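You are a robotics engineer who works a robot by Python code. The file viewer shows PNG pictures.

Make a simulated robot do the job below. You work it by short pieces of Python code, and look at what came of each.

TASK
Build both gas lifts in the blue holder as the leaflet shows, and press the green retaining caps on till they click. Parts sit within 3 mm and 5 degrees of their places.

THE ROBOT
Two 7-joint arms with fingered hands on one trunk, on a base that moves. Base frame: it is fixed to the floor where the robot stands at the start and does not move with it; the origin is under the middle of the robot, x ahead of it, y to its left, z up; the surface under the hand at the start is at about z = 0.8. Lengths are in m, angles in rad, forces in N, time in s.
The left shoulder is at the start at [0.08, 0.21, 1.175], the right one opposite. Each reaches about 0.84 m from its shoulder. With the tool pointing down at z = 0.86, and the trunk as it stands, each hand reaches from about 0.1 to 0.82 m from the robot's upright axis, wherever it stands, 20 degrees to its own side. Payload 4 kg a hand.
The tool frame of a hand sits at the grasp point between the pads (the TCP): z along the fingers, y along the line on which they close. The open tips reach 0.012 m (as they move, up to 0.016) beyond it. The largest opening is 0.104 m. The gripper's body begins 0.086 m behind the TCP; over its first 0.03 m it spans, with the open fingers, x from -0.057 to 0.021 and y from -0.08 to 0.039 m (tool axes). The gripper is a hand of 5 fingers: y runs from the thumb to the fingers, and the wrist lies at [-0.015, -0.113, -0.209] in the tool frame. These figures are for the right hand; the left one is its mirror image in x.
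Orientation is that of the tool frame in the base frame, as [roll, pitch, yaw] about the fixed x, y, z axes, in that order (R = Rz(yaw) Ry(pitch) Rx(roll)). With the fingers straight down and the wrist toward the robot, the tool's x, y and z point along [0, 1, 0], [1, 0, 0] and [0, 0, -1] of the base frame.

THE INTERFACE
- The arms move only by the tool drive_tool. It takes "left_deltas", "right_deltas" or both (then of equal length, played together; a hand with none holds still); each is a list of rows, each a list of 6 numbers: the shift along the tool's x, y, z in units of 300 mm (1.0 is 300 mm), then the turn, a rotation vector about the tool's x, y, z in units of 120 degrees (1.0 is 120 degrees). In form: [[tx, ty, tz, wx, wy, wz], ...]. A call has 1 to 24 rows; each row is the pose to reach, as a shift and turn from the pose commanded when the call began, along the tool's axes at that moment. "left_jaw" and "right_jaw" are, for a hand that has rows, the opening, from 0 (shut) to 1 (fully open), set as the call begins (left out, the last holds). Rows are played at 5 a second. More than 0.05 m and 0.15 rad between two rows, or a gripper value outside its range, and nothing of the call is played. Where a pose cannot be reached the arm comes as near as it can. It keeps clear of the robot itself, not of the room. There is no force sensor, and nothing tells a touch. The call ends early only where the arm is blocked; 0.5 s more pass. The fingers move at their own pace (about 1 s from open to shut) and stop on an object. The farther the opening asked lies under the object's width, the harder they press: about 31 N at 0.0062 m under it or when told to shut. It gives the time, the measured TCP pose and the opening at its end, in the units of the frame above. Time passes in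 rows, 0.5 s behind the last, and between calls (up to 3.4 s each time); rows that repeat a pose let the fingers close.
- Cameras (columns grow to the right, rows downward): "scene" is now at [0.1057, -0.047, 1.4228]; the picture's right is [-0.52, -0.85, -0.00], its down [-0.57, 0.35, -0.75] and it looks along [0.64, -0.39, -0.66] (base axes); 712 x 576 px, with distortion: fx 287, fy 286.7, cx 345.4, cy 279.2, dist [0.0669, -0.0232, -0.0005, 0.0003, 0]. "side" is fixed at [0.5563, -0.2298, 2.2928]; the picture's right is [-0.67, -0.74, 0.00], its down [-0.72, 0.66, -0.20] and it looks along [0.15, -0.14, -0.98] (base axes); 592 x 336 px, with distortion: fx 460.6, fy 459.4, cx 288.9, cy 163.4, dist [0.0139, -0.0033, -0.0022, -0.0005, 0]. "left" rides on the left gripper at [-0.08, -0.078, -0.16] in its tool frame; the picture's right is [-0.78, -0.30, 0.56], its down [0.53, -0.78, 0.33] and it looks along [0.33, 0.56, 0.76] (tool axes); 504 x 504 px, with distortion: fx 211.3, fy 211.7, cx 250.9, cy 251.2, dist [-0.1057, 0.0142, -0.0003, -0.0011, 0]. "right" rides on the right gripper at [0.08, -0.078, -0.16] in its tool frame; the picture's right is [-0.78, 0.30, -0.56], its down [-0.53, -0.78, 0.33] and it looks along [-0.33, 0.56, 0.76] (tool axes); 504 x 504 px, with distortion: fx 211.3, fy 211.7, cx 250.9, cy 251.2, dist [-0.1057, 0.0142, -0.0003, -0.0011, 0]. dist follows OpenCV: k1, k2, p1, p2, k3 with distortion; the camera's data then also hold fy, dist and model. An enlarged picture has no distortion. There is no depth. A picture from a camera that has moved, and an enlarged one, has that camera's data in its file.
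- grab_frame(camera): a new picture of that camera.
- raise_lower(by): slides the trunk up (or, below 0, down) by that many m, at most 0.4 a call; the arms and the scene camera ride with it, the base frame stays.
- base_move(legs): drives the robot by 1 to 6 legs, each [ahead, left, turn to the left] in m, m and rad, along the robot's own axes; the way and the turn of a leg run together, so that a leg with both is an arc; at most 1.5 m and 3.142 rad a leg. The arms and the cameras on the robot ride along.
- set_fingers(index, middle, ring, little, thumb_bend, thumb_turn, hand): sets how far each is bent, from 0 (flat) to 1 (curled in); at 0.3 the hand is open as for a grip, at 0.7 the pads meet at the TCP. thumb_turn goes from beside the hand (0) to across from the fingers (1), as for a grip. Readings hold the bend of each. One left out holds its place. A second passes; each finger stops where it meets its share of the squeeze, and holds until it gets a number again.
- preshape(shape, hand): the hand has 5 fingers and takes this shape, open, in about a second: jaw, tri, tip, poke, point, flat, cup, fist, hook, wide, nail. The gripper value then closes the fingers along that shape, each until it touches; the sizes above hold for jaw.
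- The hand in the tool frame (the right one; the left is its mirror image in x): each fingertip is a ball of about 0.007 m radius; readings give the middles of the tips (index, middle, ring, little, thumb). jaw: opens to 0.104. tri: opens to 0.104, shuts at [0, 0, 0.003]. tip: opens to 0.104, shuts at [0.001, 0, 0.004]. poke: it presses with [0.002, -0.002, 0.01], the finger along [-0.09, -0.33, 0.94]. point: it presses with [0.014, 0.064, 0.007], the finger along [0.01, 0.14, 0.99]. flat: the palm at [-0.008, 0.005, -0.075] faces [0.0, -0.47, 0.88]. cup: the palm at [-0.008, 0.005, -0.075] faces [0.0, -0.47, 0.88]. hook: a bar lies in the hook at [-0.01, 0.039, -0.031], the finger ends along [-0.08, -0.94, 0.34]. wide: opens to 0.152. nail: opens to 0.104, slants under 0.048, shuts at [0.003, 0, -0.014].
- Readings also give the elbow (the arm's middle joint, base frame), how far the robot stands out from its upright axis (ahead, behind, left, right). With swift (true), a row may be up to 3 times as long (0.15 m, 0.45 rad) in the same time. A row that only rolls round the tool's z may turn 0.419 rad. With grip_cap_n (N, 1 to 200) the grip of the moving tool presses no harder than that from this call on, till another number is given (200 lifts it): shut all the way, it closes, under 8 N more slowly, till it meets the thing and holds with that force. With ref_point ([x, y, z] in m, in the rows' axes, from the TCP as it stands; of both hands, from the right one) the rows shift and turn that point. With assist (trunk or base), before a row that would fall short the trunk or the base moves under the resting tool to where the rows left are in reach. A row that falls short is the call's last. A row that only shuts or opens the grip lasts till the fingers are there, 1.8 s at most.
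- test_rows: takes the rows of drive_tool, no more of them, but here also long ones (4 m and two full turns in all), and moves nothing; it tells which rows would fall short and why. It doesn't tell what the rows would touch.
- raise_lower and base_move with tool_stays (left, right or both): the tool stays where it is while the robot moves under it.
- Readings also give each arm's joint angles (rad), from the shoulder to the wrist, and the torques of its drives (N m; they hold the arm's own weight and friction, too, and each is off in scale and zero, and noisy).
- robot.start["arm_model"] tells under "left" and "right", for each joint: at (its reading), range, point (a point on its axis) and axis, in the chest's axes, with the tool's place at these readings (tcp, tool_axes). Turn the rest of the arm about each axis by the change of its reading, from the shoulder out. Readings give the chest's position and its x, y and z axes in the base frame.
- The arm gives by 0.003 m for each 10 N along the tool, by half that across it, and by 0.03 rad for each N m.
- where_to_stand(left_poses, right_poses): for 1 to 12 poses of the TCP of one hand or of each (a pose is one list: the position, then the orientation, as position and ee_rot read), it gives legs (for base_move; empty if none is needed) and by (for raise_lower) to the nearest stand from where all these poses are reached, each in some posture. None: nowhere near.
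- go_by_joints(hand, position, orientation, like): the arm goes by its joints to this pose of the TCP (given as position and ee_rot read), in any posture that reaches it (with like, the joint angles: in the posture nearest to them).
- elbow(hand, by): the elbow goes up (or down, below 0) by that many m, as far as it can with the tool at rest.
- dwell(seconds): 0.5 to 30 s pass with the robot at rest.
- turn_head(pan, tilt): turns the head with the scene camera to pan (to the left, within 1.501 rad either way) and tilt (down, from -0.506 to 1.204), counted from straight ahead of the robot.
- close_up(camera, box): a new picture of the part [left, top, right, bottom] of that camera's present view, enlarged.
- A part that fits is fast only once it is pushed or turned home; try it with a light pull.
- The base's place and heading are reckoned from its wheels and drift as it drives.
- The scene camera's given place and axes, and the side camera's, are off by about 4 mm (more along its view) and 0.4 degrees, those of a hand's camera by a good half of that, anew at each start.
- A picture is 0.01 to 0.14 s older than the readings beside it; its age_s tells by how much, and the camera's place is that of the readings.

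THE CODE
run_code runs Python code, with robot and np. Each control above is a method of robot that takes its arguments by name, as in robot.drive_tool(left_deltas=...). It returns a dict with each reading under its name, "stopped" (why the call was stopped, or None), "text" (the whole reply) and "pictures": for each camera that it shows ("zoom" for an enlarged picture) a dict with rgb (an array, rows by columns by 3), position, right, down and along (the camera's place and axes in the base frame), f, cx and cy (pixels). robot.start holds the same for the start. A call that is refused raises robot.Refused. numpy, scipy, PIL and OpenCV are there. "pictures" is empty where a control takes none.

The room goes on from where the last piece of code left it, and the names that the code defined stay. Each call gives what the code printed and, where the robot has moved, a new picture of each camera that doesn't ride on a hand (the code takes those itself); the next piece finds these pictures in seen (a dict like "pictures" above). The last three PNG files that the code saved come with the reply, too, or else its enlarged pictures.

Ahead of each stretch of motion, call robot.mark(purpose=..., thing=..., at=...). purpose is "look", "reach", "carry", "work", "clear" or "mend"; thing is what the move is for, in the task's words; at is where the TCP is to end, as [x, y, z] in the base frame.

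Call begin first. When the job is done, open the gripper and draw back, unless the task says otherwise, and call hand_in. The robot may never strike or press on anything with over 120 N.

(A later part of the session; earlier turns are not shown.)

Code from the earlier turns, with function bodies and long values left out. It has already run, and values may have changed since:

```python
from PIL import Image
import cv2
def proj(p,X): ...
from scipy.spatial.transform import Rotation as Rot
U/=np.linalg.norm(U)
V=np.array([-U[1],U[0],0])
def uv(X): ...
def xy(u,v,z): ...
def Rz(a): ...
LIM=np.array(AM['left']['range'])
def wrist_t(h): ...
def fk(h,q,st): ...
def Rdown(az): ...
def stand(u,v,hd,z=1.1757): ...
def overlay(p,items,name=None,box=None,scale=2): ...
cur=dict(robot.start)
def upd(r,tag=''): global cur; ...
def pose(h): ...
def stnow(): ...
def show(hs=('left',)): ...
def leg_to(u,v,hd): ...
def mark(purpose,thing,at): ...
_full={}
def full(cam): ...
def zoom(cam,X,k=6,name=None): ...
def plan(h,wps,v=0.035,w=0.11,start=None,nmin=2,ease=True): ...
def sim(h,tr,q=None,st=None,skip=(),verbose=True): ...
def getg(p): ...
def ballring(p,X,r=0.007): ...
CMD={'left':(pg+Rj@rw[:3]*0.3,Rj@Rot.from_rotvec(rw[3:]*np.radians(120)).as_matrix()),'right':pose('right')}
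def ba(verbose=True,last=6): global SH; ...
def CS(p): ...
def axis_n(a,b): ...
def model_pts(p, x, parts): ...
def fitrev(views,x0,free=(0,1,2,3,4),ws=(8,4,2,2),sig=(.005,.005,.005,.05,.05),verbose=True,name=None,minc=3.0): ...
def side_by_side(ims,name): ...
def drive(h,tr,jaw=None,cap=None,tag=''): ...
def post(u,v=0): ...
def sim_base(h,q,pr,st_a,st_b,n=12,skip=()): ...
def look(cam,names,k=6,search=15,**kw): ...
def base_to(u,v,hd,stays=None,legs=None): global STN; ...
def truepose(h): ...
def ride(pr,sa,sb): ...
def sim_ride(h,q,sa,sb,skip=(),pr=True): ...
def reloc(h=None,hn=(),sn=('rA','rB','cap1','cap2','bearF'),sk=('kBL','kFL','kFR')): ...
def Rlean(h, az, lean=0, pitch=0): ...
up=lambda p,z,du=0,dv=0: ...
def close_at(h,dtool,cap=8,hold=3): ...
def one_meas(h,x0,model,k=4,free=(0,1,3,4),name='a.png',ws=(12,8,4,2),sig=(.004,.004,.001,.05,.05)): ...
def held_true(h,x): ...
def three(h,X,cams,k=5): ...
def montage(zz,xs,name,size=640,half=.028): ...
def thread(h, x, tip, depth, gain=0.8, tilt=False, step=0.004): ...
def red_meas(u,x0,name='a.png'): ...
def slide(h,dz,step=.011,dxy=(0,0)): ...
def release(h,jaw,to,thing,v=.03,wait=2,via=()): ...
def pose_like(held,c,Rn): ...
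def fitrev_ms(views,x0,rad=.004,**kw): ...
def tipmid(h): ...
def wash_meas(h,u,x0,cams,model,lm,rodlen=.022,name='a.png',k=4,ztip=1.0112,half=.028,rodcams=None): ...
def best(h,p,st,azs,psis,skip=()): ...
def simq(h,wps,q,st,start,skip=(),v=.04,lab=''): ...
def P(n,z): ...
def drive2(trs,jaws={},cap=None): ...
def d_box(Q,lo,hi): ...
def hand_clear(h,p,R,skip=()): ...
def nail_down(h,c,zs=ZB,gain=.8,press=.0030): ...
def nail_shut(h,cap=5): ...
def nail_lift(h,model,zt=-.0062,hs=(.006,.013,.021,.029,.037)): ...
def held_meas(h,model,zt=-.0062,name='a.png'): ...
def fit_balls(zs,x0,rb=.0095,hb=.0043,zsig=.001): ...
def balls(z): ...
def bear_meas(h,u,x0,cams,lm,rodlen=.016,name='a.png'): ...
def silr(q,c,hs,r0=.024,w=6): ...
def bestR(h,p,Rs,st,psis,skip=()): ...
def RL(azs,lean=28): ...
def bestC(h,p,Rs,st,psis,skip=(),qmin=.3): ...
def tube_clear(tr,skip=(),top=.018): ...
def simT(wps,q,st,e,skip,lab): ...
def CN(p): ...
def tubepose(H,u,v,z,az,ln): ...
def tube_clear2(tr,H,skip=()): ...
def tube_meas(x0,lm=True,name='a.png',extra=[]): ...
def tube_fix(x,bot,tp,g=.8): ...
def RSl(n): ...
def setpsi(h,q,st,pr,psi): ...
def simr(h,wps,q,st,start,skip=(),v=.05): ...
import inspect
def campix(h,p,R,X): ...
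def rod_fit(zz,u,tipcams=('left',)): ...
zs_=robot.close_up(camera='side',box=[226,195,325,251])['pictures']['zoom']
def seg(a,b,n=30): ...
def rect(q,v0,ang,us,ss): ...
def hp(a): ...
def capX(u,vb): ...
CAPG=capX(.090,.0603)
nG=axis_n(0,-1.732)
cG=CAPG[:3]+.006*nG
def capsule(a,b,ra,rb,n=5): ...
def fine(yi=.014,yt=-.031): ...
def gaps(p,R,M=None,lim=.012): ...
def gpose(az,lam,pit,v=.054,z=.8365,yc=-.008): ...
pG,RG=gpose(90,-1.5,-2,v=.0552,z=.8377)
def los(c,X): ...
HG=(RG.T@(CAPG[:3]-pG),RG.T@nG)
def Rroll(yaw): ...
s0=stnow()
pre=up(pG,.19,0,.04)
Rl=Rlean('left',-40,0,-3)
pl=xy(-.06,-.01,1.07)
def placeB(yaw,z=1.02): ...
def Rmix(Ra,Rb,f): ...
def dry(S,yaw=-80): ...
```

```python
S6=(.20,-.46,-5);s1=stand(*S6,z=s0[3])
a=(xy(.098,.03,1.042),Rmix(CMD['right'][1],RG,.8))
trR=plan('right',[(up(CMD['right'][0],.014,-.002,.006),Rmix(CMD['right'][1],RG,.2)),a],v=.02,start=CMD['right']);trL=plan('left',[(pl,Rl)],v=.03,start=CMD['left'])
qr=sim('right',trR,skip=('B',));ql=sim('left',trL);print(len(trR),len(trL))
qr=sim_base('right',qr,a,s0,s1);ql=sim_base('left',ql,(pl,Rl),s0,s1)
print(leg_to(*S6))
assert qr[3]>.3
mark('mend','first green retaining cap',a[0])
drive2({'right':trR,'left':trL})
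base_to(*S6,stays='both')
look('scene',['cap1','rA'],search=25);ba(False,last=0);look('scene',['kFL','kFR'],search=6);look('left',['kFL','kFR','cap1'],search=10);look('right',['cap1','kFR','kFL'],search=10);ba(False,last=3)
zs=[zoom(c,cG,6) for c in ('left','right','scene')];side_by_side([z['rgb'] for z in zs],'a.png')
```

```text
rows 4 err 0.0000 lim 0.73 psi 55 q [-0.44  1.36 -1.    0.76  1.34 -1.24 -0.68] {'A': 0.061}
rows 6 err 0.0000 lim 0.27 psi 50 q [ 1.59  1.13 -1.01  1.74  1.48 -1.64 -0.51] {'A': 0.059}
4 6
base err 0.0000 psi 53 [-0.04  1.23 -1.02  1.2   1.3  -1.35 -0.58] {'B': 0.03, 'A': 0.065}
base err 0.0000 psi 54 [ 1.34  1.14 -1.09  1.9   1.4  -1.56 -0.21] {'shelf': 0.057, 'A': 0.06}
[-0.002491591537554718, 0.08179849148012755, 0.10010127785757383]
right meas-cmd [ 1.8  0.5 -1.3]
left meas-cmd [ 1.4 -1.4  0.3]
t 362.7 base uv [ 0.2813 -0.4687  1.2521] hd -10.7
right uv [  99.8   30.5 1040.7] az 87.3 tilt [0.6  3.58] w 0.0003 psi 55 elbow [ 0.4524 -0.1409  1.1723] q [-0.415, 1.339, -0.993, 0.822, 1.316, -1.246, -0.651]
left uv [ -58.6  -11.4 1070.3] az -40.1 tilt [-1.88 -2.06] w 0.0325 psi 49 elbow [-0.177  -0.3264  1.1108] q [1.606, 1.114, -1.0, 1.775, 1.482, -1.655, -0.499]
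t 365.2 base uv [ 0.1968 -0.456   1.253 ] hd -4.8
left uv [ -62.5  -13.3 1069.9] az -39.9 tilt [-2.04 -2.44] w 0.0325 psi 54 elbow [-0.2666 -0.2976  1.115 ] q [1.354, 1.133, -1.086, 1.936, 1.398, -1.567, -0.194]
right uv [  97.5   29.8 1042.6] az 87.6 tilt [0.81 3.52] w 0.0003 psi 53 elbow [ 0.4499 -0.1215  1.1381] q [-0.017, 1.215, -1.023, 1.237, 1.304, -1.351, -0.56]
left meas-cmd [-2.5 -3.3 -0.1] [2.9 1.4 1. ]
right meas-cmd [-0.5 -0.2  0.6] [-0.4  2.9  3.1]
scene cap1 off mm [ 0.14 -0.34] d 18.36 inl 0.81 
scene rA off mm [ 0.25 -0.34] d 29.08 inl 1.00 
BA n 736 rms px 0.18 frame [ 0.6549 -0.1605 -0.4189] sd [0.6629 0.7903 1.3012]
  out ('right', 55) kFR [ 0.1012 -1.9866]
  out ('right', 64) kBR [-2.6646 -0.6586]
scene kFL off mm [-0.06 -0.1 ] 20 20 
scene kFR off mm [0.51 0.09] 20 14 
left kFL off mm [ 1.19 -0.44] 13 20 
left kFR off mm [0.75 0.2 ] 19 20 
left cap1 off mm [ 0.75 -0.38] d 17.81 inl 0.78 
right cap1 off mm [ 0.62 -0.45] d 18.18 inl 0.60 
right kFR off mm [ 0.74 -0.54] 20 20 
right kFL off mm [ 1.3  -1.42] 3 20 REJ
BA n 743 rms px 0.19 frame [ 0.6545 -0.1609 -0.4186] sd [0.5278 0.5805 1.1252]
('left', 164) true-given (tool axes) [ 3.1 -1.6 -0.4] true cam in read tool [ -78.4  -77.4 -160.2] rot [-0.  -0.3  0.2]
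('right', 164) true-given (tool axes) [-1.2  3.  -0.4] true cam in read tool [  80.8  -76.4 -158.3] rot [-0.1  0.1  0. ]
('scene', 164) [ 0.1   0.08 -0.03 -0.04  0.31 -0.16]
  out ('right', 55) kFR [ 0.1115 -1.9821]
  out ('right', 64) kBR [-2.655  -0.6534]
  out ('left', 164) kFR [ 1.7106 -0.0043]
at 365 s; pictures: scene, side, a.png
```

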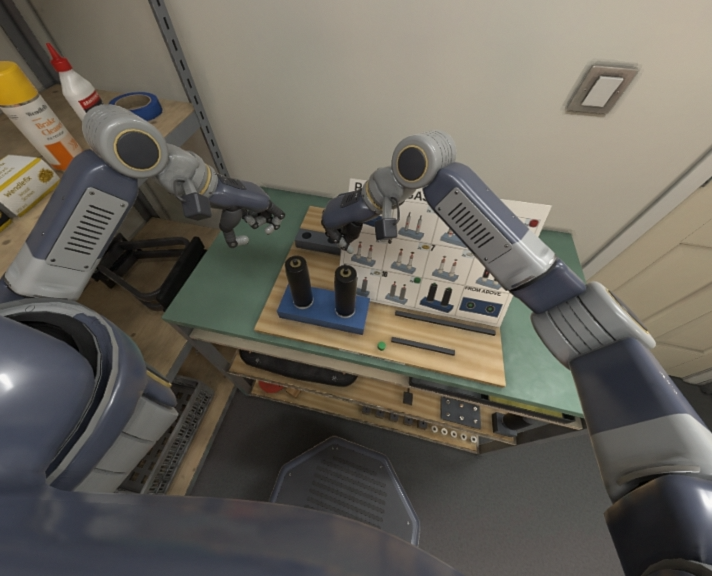

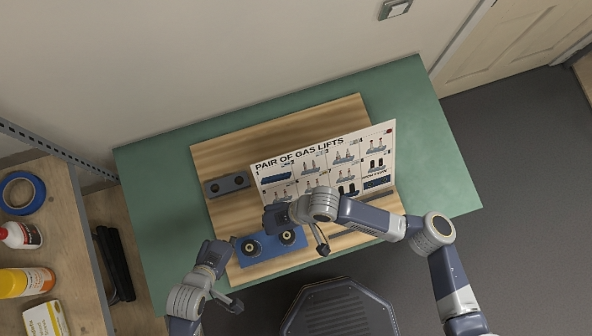

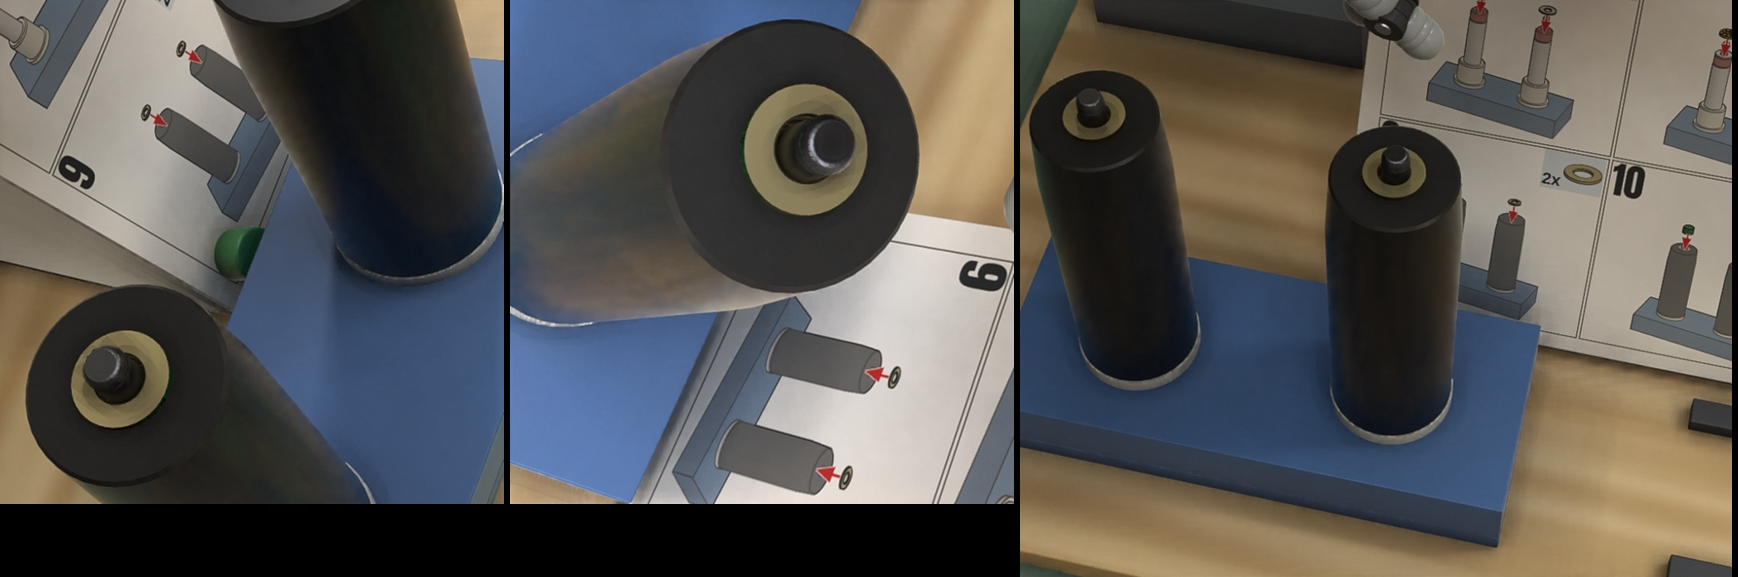

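```python
zl=zoom('left',cG,6);getg(zl)
CAPG=capX(.090,.0603);nG=axis_n(0,-1.732)
CAPV=[('sil',.0095,.001,.0105,10),('all',.0093,0.0002),('all',.009,.0118)]
xg=fitrev([(CS(zl),CAPV),(CN(zs_),CAPV)],CAPG,free=(0,1,2),ws=(4,3,2,2))
ims=[]
for q in (CS(zl),CN(zs_)):
    cc=proj(q,xg[:3])[0];ims.append(overlay(q,[model_pts(q,xg,CAPV)[0],seg((.06,.0448,.8492),(.12,.0448,.8492))],box=(cc[0]-50,cc[1]-50,cc[0]+50,cc[1]+50),scale=8))
side_by_side(ims,'a.png')
r=upd(robot.set_fingers(index=.645,ring=.3,little=.3,thumb_bend=.52,thumb_turn=1,hand='right'))
print(cur['right_fingertips'],cur['right_bend'],cur['right_shape']);show(('right',))
zs=[zoom(c,pose('right')[0]+[0,0,.03],3) for c in ('left','right','scene')];side_by_side([z['rgb'] for z in zs],'b.png')
```

```text
rev [ 89.89  60.32 830.02] tilt deg [  0.   -99.24] inl 107 of 280
[[0.0071, -0.0239, -0.0122], [-0.0082, -0.003, -0.0518], [-0.0252, -0.0073, -0.0557], [-0.0359, -0.008, -0.0622], [-0.0056, 0.0094, -0.0042]] [0.81, 0.96, 0.95, 0.97, 0.82, 1.0] fingers
t 366.4 base uv [ 0.1962 -0.4556  1.2533] hd -4.8
right uv [  96.6   29.  1040.9] az 87.5 tilt [0.93 3.63] w 0.0212 psi 53 elbow [ 0.4493 -0.1212  1.1381] q [-0.019, 1.216, -1.023, 1.237, 1.302, -1.351, -0.56]
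at 366 s; pictures: scene, side, a.png, b.png
```

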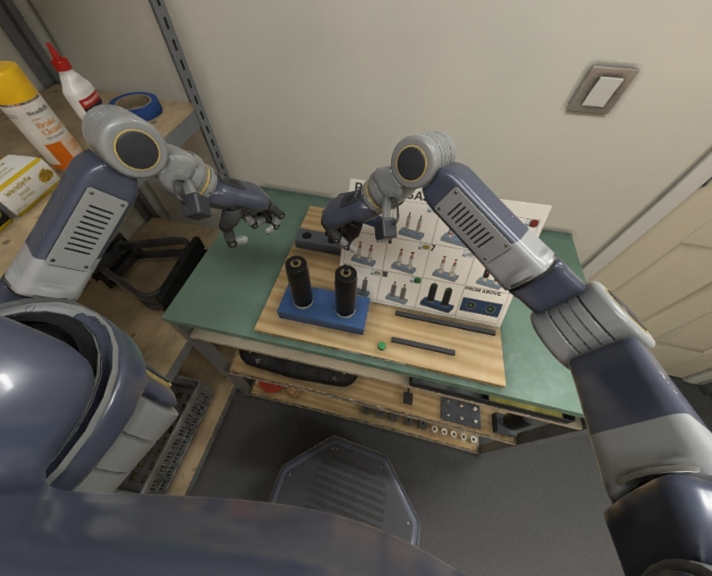

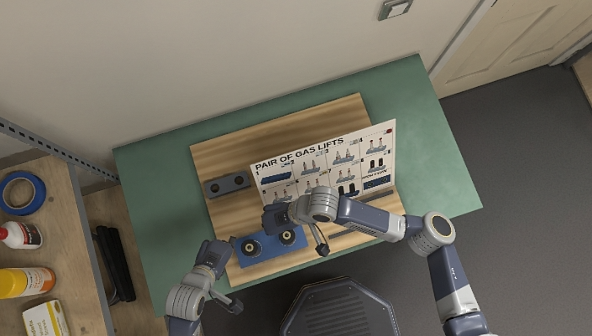

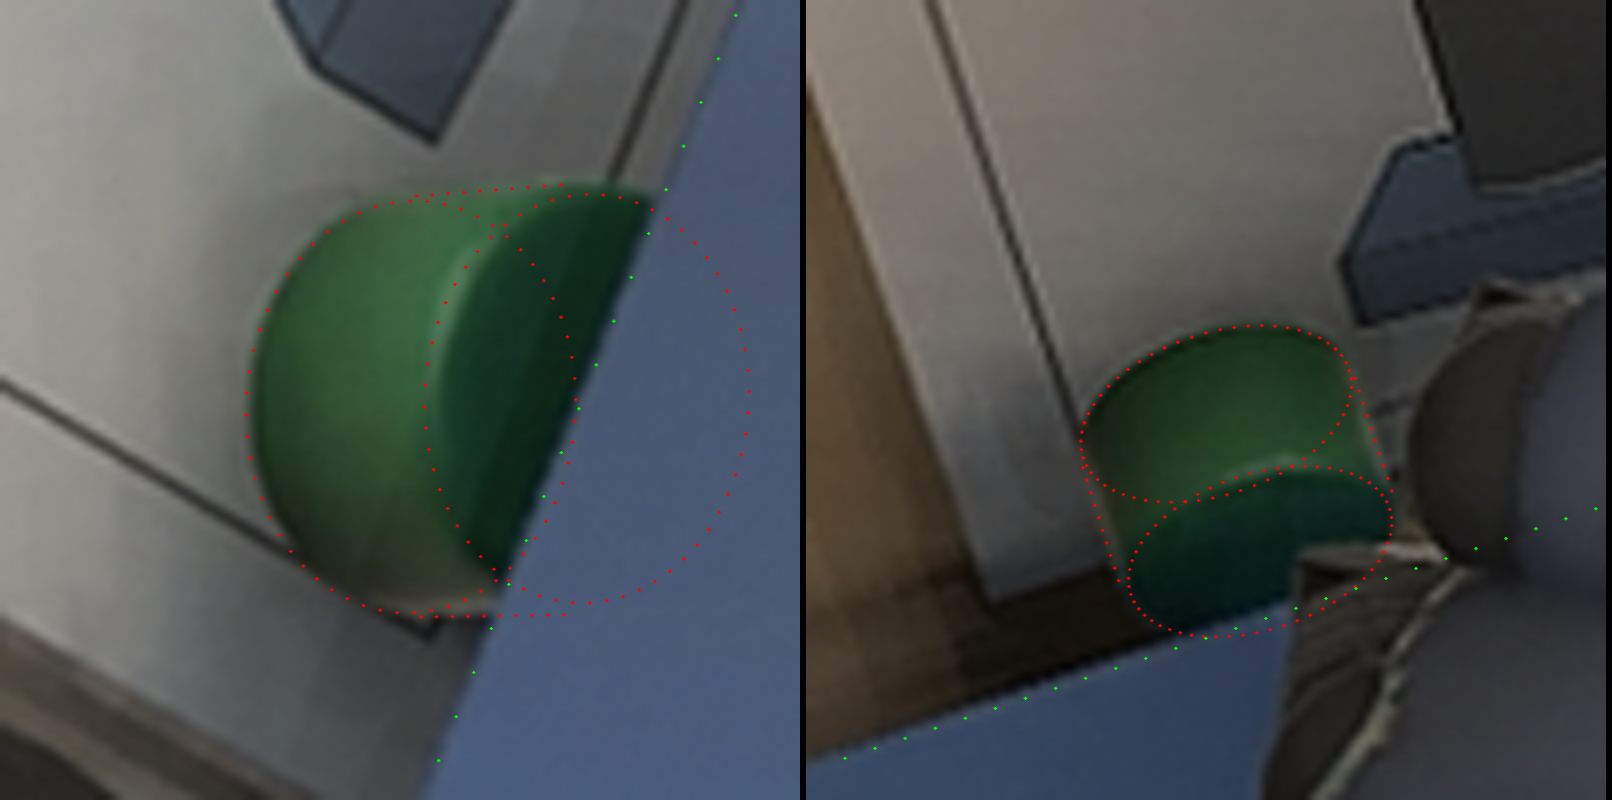

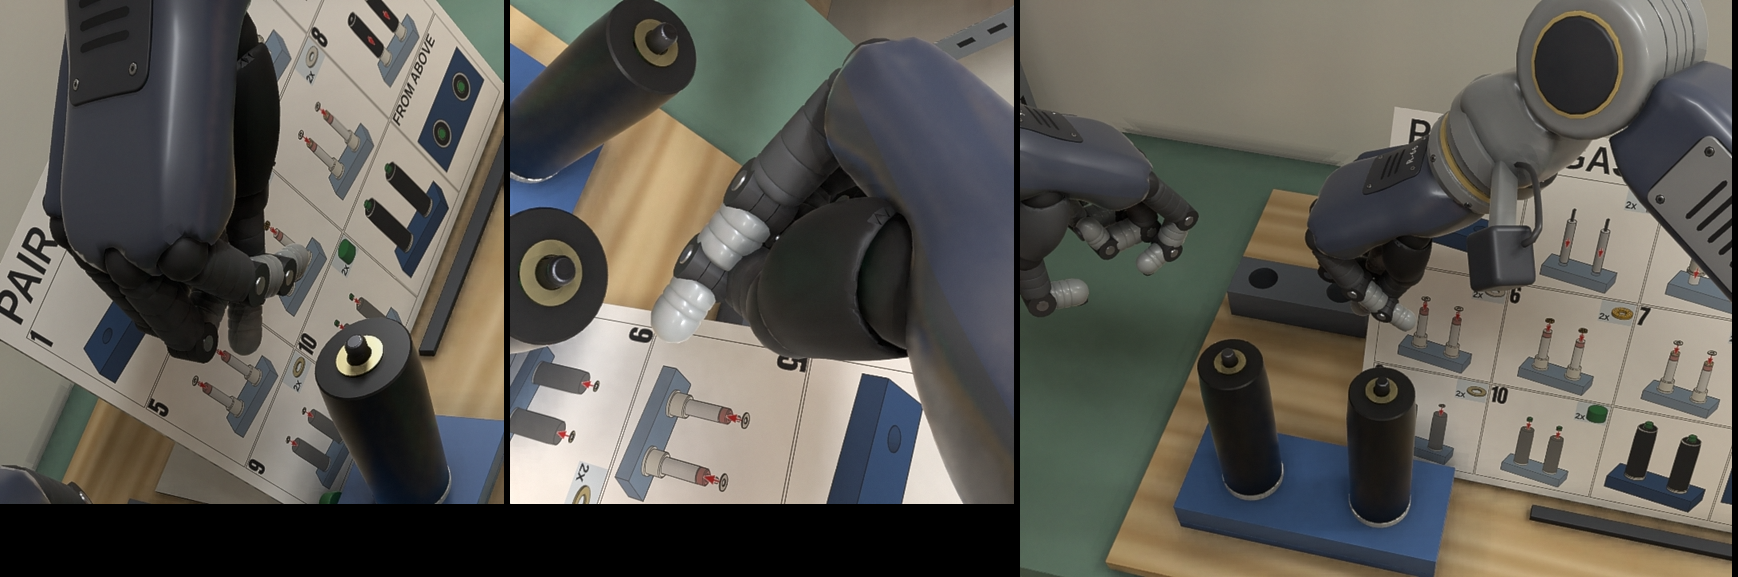

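```python
print(r['text'][:900]);print(r['stopped']);print({k:v for k,v in r.items() if k not in('text','pictures') and 'right' in k})
```

```text
clock: 366.4
left_position: [0.6702, -0.0996, 1.0712]
left_ee_rot: [-3.086, 0.0, 0.455]
left_grip_width: 0.0325
left_shape: nail
left_bend: [0.69, 0.93, 0.95, 0.96, 0.5, 1.0]
left_fingertips: [[-0.0022, 0.0247, -0.013], [0.0088, -0.0043, -0.0466], [0.025, -0.0068, -0.0554], [0.0362, -0.0076, -0.0619], [-0.002, -0.0254, -0.0148]]
left_joint angles: [1.354, 1.131, -1.086, 1.934, 1.398, -1.567, -0.195]
left_joint torques: [-0.53, 9.74, 5.02, 0.64, -0.04, 0.74, 0.08]
left_elbow: [0.4913, 0.2034, 1.1157]
right_position: [0.6417, -0.261, 1.0409]
right_ee_rot: [-3.128, 0.064, 2.681]
right_grip_width: 0.0212
right_shape: fingers
right_bend: [0.81, 0.96, 0.95, 0.97, 0.82, 1.0]
right_fingertips: [[0.0071, -0.0239, -0.0122], [-0.0082, -0.003, -0.0518], [-0.0252, -0.0073, -0.0557], [-0.0359, -0.008, -0.0622], [-0.0056, 0.0094, -0.0042]]
right_joint angles: [-0.019, 1.216, -1.023, 1.237, 1.302, -1.35
None
{'right_position': [0.6417, -0.261, 1.0409], 'right_ee_rot': [-3.128, 0.064, 2.681], 'right_grip_width': 0.0212, 'right_shape': 'fingers', 'right_bend': [0.81, 0.96, 0.95, 0.97, 0.82, 1.0], 'right_fingertips': [[0.0071, -0.0239, -0.0122], [-0.0082, -0.003, -0.0518], [-0.0252, -0.0073, -0.0557], [-0.0359, -0.008, -0.0622], [-0.0056, 0.0094, -0.0042]], 'right_joint angles': [-0.019, 1.216, -1.023, 1.237, 1.302, -1.351, -0.56], 'right_joint torques': [1.24, 15.01, 4.1, 2.85, 0.06, 0.51, 0.08], 'right_elbow': [0.3612, -0.5222, 1.1381]}
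at 366 s; pictures: none, as the robot has not moved
```

```python
pG,RG=gpose(90,-1.5,-2,v=.0552,z=.8377);pre=up(pG,.165,0,.038)
tr=plan('right',[(up(pre,.028,.004,-.02),RG),(pre,RG)],v=.02,start=CMD['right']);sim('right',tr);print([gaps(p,R) for p,R in tr])
mark('mend','first green retaining cap',pre)
drive('right',tr,jaw=.030/.104,cap=8);show(('right',));print(cur['right_fingertips'],cur['right_bend'],cur['right_shape'])
zs=[zoom(c,pose('right')[0]+[0,0,.03],3) for c in ('left','right','scene')];side_by_side([z['rgb'] for z in zs],'b.png')
```

```text
rows 6 err 0.0000 lim 0.64 psi 53 q [-0.21  1.3  -0.98  0.73  1.39 -1.31 -0.88] {'leaf': 0.033, 'B': 0.033, 'A': 0.065}
[{}, {}, {}, {}, {}, {}]
  meas-cmd mm [-1.3  0.2 -2.8] rot mrad [1.5 5.  1. ]
t 368.1 base uv [ 0.1962 -0.4556  1.2533] hd -4.8
right uv [  80.6   93.8 1003.1] az 90.0 tilt [2.04 1.2 ] w 0.03 psi 52 elbow [ 0.3938 -0.1126  1.1579] q [-0.206, 1.283, -0.963, 0.744, 1.374, -1.312, -0.883]
[[0.0002, 0.0215, 0.0043], [-0.0092, -0.0036, -0.047], [-0.0251, -0.0073, -0.0548], [-0.0359, -0.008, -0.0622], [-0.0006, -0.022, 0.0025]] [0.58, 0.93, 0.95, 0.96, 0.58, 1.0] tip
at 368 s; pictures: scene, side, b.png
```

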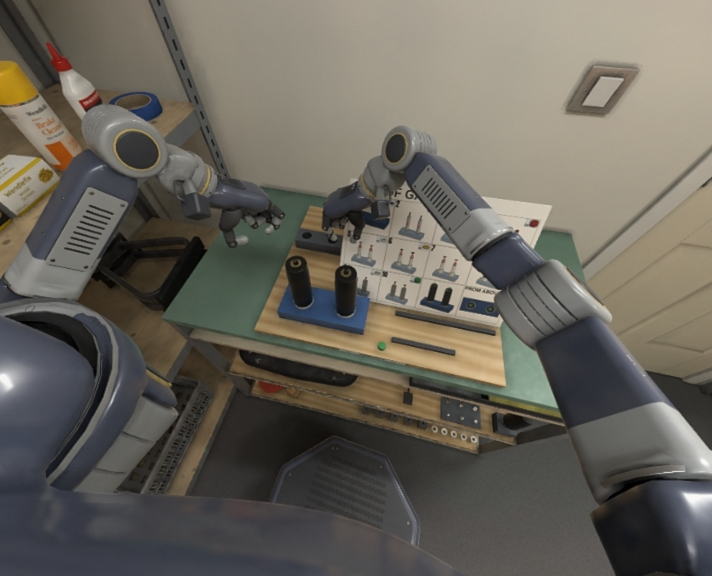

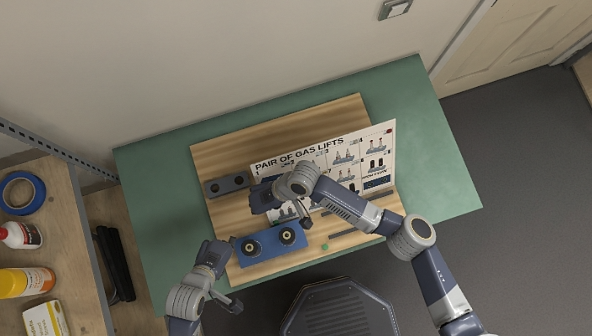

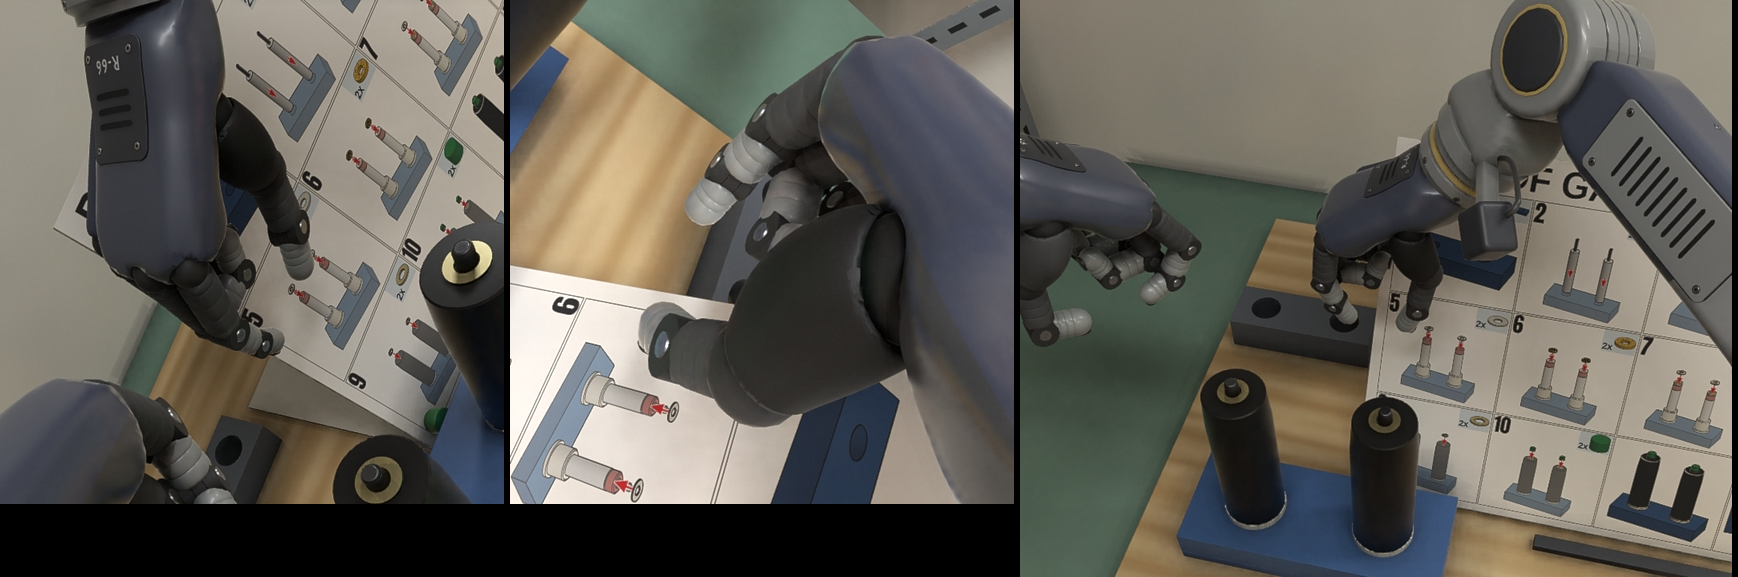

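```python
r=upd(robot.set_fingers(index=.62,ring=.3,little=.3,thumb_bend=.51,hand='right'))
print(cur['right_fingertips'],cur['right_bend'],cur['right_shape']);show(('right',))
zs=[zoom(c,pose('right')[0]+[0,0,.03],3) for c in ('left','right','scene')];side_by_side([z['rgb'] for z in zs],'b.png')
Image.fromarray(cv2.resize(full('right')['rgb'],None,fx=2,fy=2)).save('a.png')
```

```text
[[0.0043, 0.018, 0.0048], [-0.0092, -0.0036, -0.047], [-0.0271, -0.0058, -0.0453], [-0.0371, -0.008, -0.0533], [-0.0013, -0.0322, 0.0027]] [0.62, 0.93, 0.89, 0.9, 0.55, 1.0] fingers
t 369.4 base uv [ 0.1962 -0.4556  1.2533] hd -4.8
right uv [  80.7   93.8 1003. ] az 90.0 tilt [2.04 1.2 ] w 0.0349 psi 52 elbow [ 0.3938 -0.1126  1.1579] q [-0.204, 1.283, -0.963, 0.745, 1.374, -1.312, -0.883]
at 369 s; pictures: scene, side, b.png, a.png
```

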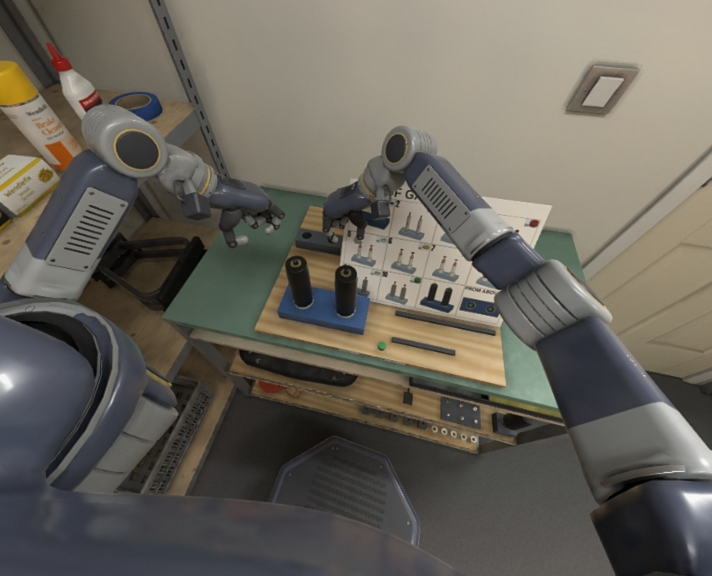

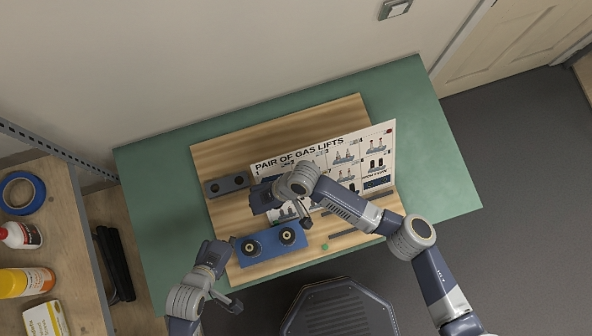

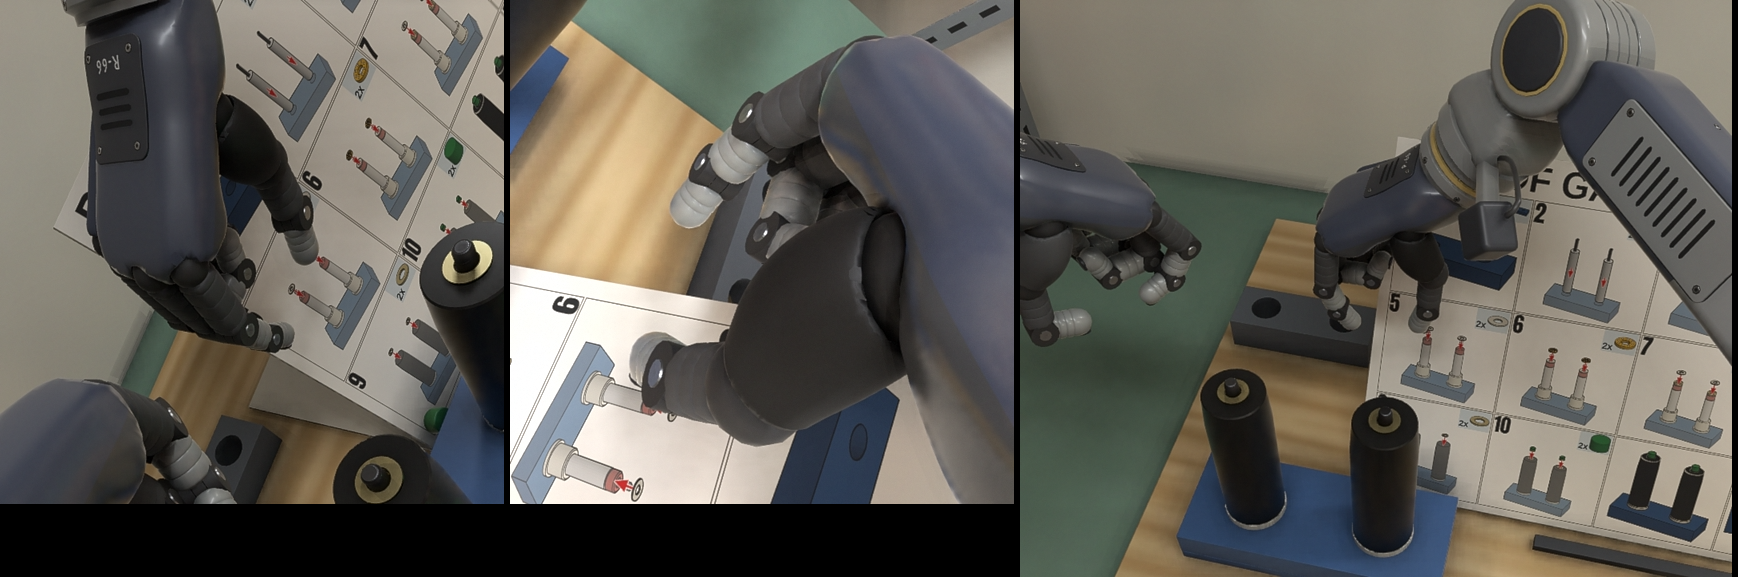

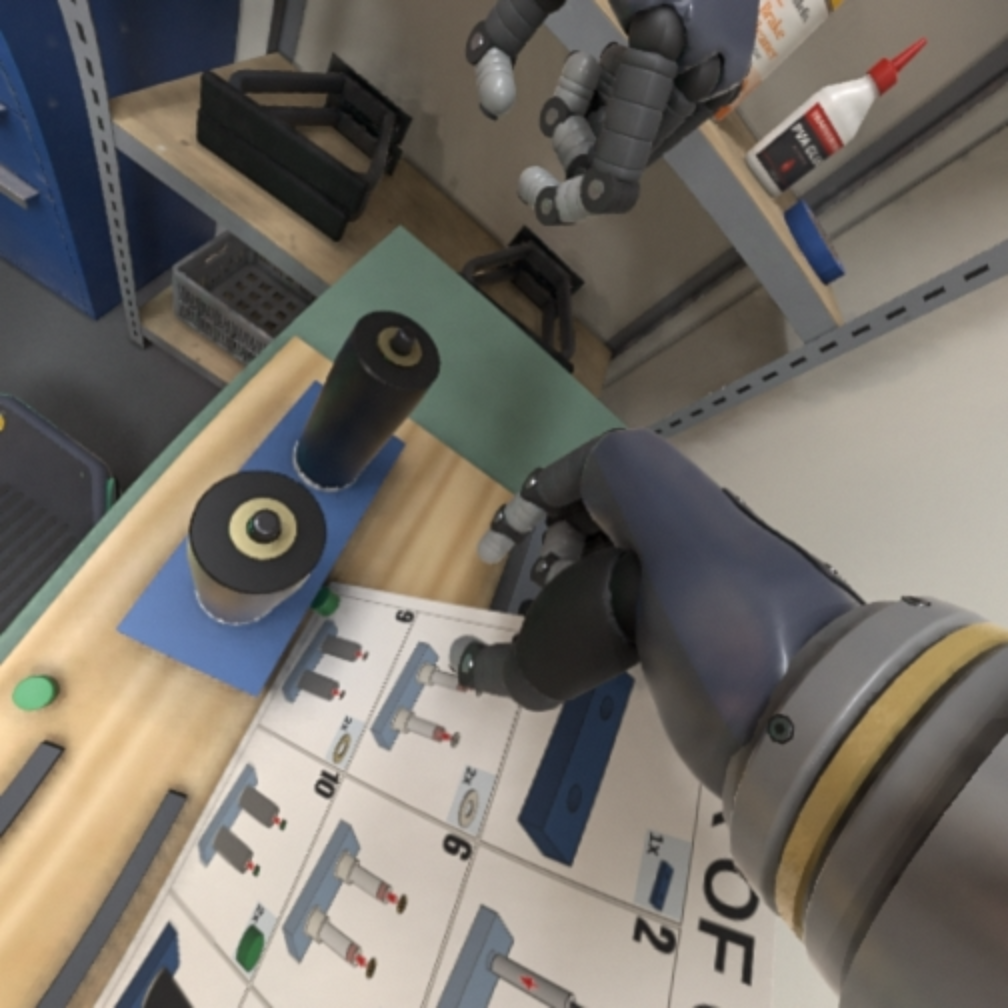

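```python
_full.clear()
zs=[zoom(c,pose('right')[0]+[0,0,.03],3) for c in ('left','right','scene')];side_by_side([z['rgb'] for z in zs],'b.png')
t=robot.test_rows(right_deltas=[[0,0,0,0,0,0]]);print(t['text'][:500],[k for k in t])
```

```text
every row is in reach
right fingertips at the last pose, as now bent (base frame): [[0.709, -0.254, 1.001], [0.712, -0.278, 1.053], [0.728, -0.287, 1.051], [0.736, -0.293, 1.06], [0.694, -0.303, 1.004]] ['stopped', 'text', 'every row is in reach', 'right fingertips at the last pose, as now bent (base frame)', 'pictures']
at 369 s; pictures: scene, side, b.png
```

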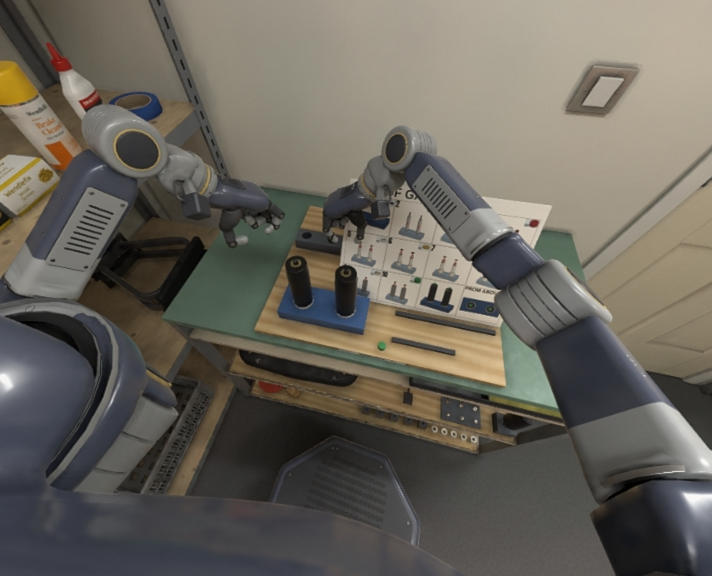

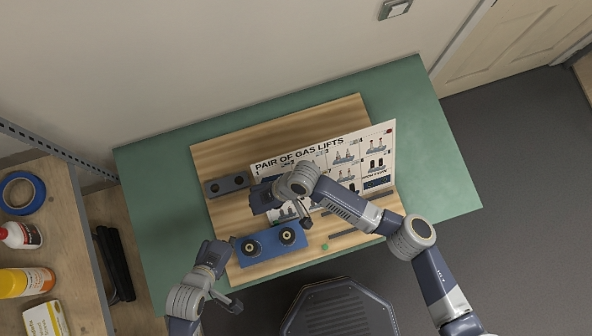

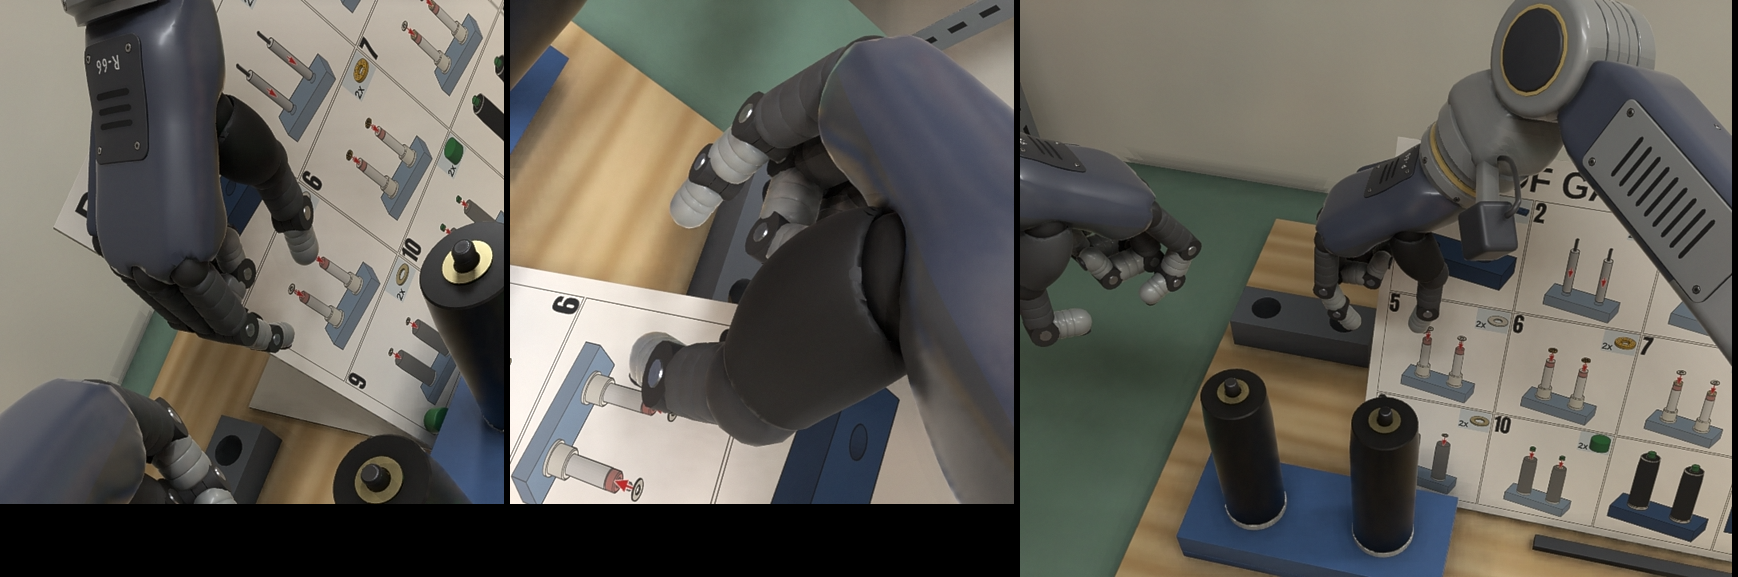

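```python
p1=up(pG,.125,0,.024)
tr=plan('right',[(p1,RG)],v=.025,start=CMD['right']);drive('right',tr,cap=200)
r=upd(robot.set_fingers(ring=.3,little=.3,thumb_turn=.95,hand='right'))
print(cur['right_fingertips'],cur['right_bend'],cur['right_shape']);show(('right',))
zs=[zoom(c,pose('right')[0]+[0,0,.03],3) for c in ('left','right','scene')];side_by_side([z['rgb'] for z in zs],'b.png')
```

```text
meas-cmd mm [-2.9 -1.9  0.7] rot mrad [2.5 2.4 1. ]
[[0.0063, 0.0181, 0.0031], [-0.0092, -0.0036, -0.047], [-0.0273, 0.0466, -0.0006], [-0.0393, 0.0314, -0.0162], [0.0073, -0.0332, 0.0026]] [0.62, 0.93, 0.41, 0.55, 0.55, 0.97] fingers
t 372.0 base uv [ 0.1962 -0.4556  1.2537] hd -4.8
right uv [ 79.1  77.7 966.7] az 90.1 tilt [1.92 1.15] w 0.0362 psi 53 elbow [ 0.403  -0.1207  1.1389] q [-0.18, 1.201, -1.011, 0.806, 1.358, -1.248, -0.873]
at 372 s; pictures: scene, side, b.png
```

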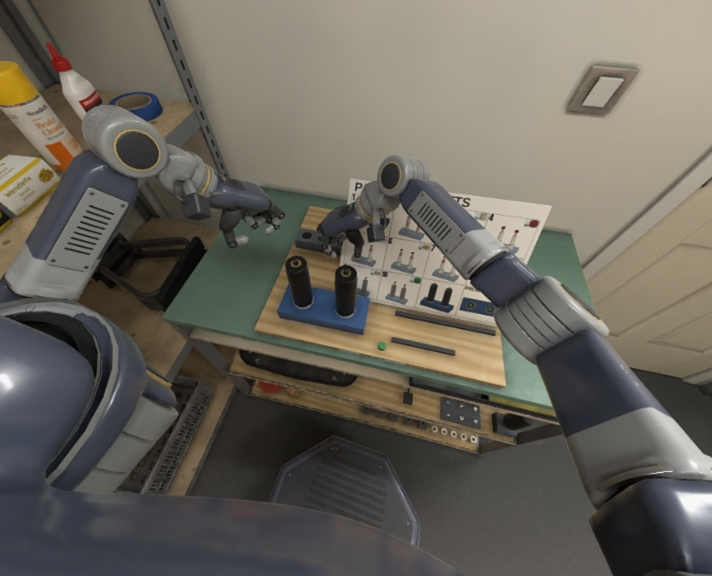

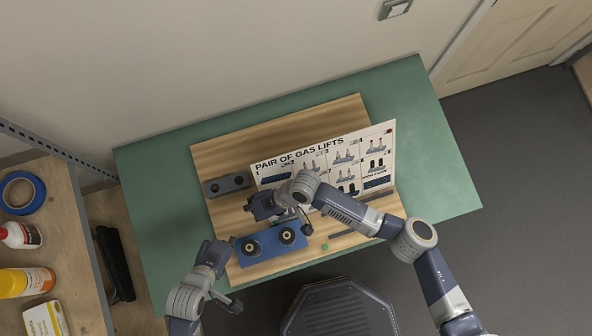

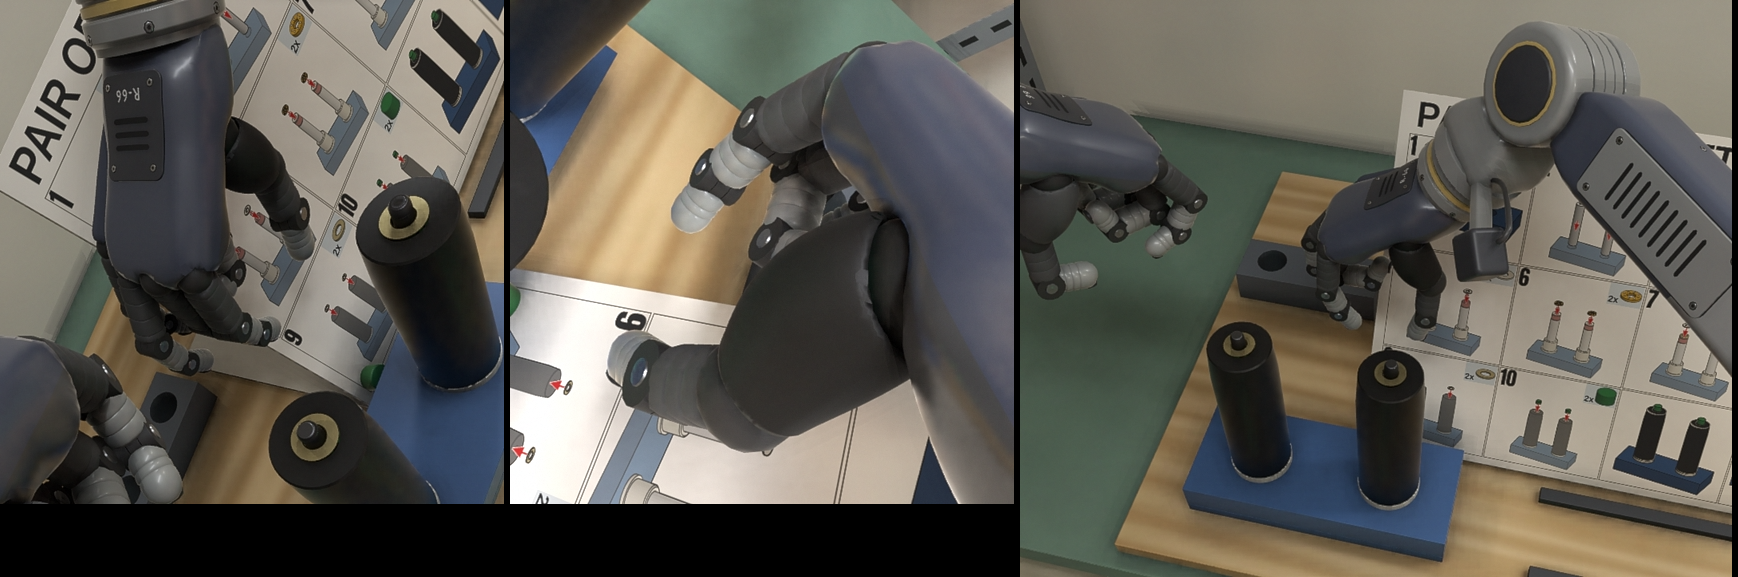

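```python
def fine(yi=.018,yt=-.033):
    return {'itip':[((.0063,yi,.0031),.007)],'ttip':[((.0073,yt,.0026),.008)],
       'index':capsule((.0065,yi+.004,-.002),(.007,yi+.012,-.012),.007,.0085,3)+capsule((.007,yi+.012,-.012),(.0075,.036,-.035),.0085,.01)+capsule((.0075,.036,-.035),(.008,.02,-.078),.01,.013),
       'thumb':capsule((.007,yt-.004,-.001),(.0065,yt-.016,-.012),.008,.0105,3)+capsule((.0065,yt-.016,-.012),(.004,-.047,-.05),.0105,.02)+capsule((.004,-.047,-.05),(.001,-.035,-.085),.022,.022),
       'middle':capsule((-.01,.022,-.08),(-.01,.022,-.032),.011,.009)+capsule((-.01,.022,-.032),(-.009,-.002,-.035),.009,.008),
       'ring':capsule((-.028,.02,-.08),(-.028,.045,-.045),.011,.009)+capsule((-.028,.045,-.045),(-.0273,.0466,0),.009,.007),
       'little':capsule((-.046,.014,-.078),(-.043,.033,-.05),.011,.008)+capsule((-.043,.033,-.05),(-.0393,.031,-.016),.008,.007),
       'ulnar':capsule((-.044,.008,-.084),(-.042,-.05,-.115),.014,.016,8),'radial':capsule((.006,.015,-.082),(.004,-.05,-.117),.015,.018,8),
       'wrist':capsule((-.015,-.06,-.13),(-.015,-.113,-.209),.04,.05),'cam':[((.083,-.084,-.168),.024),((.04,-.09,-.175),.012)]}
def gpose(az,lam,pit,v=.054,z=.8365,yc=-.011):
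    R=Rlean('right',az,lam,pit);return xy(.0899,v,z)-R@[.0068,yc,.0028],R
look('scene',['cap1','rA','kFL','kFR'],search=6);look('left',['kFL','kBL','kFR'],search=8);look('right',['cap1','kFR','kBR','kBL'],search=8);ba(False,last=3)
p,R=truepose('right');print('true',np.round(uv(p)*1000,1),'cmd',np.round(uv(CMD['right'][0])*1000,1),np.round(np.degrees(Rot.from_matrix(R@CMD['right'][1].T).as_rotvec()),2))
for a in [(90,-4,-1),(91,-5,0),(92,-4,0),(92,-5,-1),(90,-5,-2)]:
    pp_,RR=gpose(*a,v=.0550,z=.8373);print(a,np.round(uv(pp_)*1000,1),{k:float(v) for k,v in gaps(pp_,RR,lim=.009).items()})
def handov(cams,k,X,name,extra=()):
    p,R=truepose('right');T=p+np.array(cur['right_fingertips'])@R.T;ims=[]
    for c in cams:
        q=CS(zoom(c,X,k));ims.append(overlay(q,[ballring(q,T[0],.007),ballring(q,T[4],.008)]+[e(q) for e in extra],scale=1.8 if c!='scene' else 1.3))
    side_by_side(ims,name);return T
T=handov(('left','right'),5,p,'a.png')
```

```text
scene cap1 off mm [-0.52  0.06] d 18.30 inl 0.84 
scene rA off mm [-0.61  0.24] d 29.09 inl 1.00 
scene kFL off mm [-0.64  0.04] 20 20 
scene kFR off mm [-0.21  0.17] 20 20 
left kFL off mm [0.1  0.23] 11 20 REJ
left kBL off mm [-0.12  0.44] 20 19 
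left kFR off mm [0.34 0.95] 19 20 
right cap1 off mm [ 1.14 -0.78] d 17.76 inl 0.63 
right kFR off mm [ 0.69 -0.54] 20 20 
right kBR off mm [ 0.74 -0.13] 19 20 
right kBL off mm [ 0.4  -0.52] 20 8 REJ
BA n 752 rms px 0.19 frame [ 0.6545 -0.1609 -0.4183] sd [0.4101 0.4385 0.974 ]
('right', 169) true-given (tool axes) [-1.   3.3  1.9] true cam in read tool [  79.9  -76.3 -157.6] rot [ 0.6  1.  -0.1]
('scene', 169) [ 0.1   0.04  0.09 -0.19  0.34 -0.25]
('left', 169) true-given (tool axes) [ 2.4 -1.6  0.5] true cam in read tool [ -78.7  -81.  -158.7] rot [0.3 0.3 1.3]
  out ('right', 55) kFR [ 0.1775 -1.9326]
  out ('right', 64) kBR [-2.8109 -0.702 ]
  out ('left', 164) kFR [1.6601 0.0031]
true [ 79.4  78.3 965.3] cmd [ 82.   79.6 965.9] [0.07 0.18 0.2 ]
(90, -4, -1) [ 78.9  61.6 840.4] {'itip-leaf': 6.1, 'itip-hold': 3.8, 'ttip-leaf': 0.6, 'ttip-hold': 1.7, 'index-hold': 0.8, 'thumb-leaf': 2.4, 'thumb-hold': -0.4, 'thumb-B': 8.2, 'middle-leaf': 6.4, 'little-leaf': 1.4, 'ulnar-leaf': 0.3, 'radial-B': 7.9, 'wrist-B': 8.1}
(91, -5, 0) [ 78.8  61.3 840.7] {'itip-leaf': 6.5, 'itip-hold': 3.2, 'ttip-leaf': 0.0, 'ttip-hold': 2.1, 'index-hold': -0.0, 'thumb-leaf': 1.8, 'thumb-hold': -0.2, 'thumb-B': 7.2, 'middle-leaf': 7.5, 'little-leaf': 2.8, 'ulnar-leaf': 2.4, 'radial-B': 6.4, 'wrist-B': 7.6}
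(92, -4, 0) [ 78.7  61.2 840.6] {'itip-leaf': 6.8, 'itip-hold': 2.7, 'ttip-leaf': -0.3, 'ttip-hold': 2.5, 'index-hold': -0.4, 'thumb-leaf': 1.3, 'thumb-hold': 0.7, 'middle-leaf': 7.2, 'little-leaf': 2.3, 'ulnar-leaf': 1.1, 'radial-B': 8.6}
(92, -5, -1) [ 78.6  61.2 840.5] {'itip-leaf': 6.6, 'itip-hold': 2.8, 'ttip-leaf': -0.1, 'ttip-hold': 2.4, 'index-hold': -0.9, 'thumb-leaf': 1.6, 'thumb-hold': 0.5, 'thumb-B': 7.4, 'middle-leaf': 7.8, 'little-leaf': 4.3, 'ulnar-leaf': 3.0, 'radial-B': 6.6, 'wrist-B': 7.3}
(90, -5, -2) [ 78.8  61.6 840.3] {'itip-leaf': 5.9, 'itip-hold': 3.8, 'ttip-leaf': 0.8, 'ttip-hold': 1.6, 'index-hold': 0.4, 'thumb-leaf': 2.7, 'thumb-hold': -0.5, 'thumb-B': 6.6, 'middle-leaf': 7.0, 'little-leaf': 3.4, 'ulnar-leaf': 2.1, 'radial-B': 5.7, 'wrist-B': 5.0}
at 372 s; pictures: a.png
```

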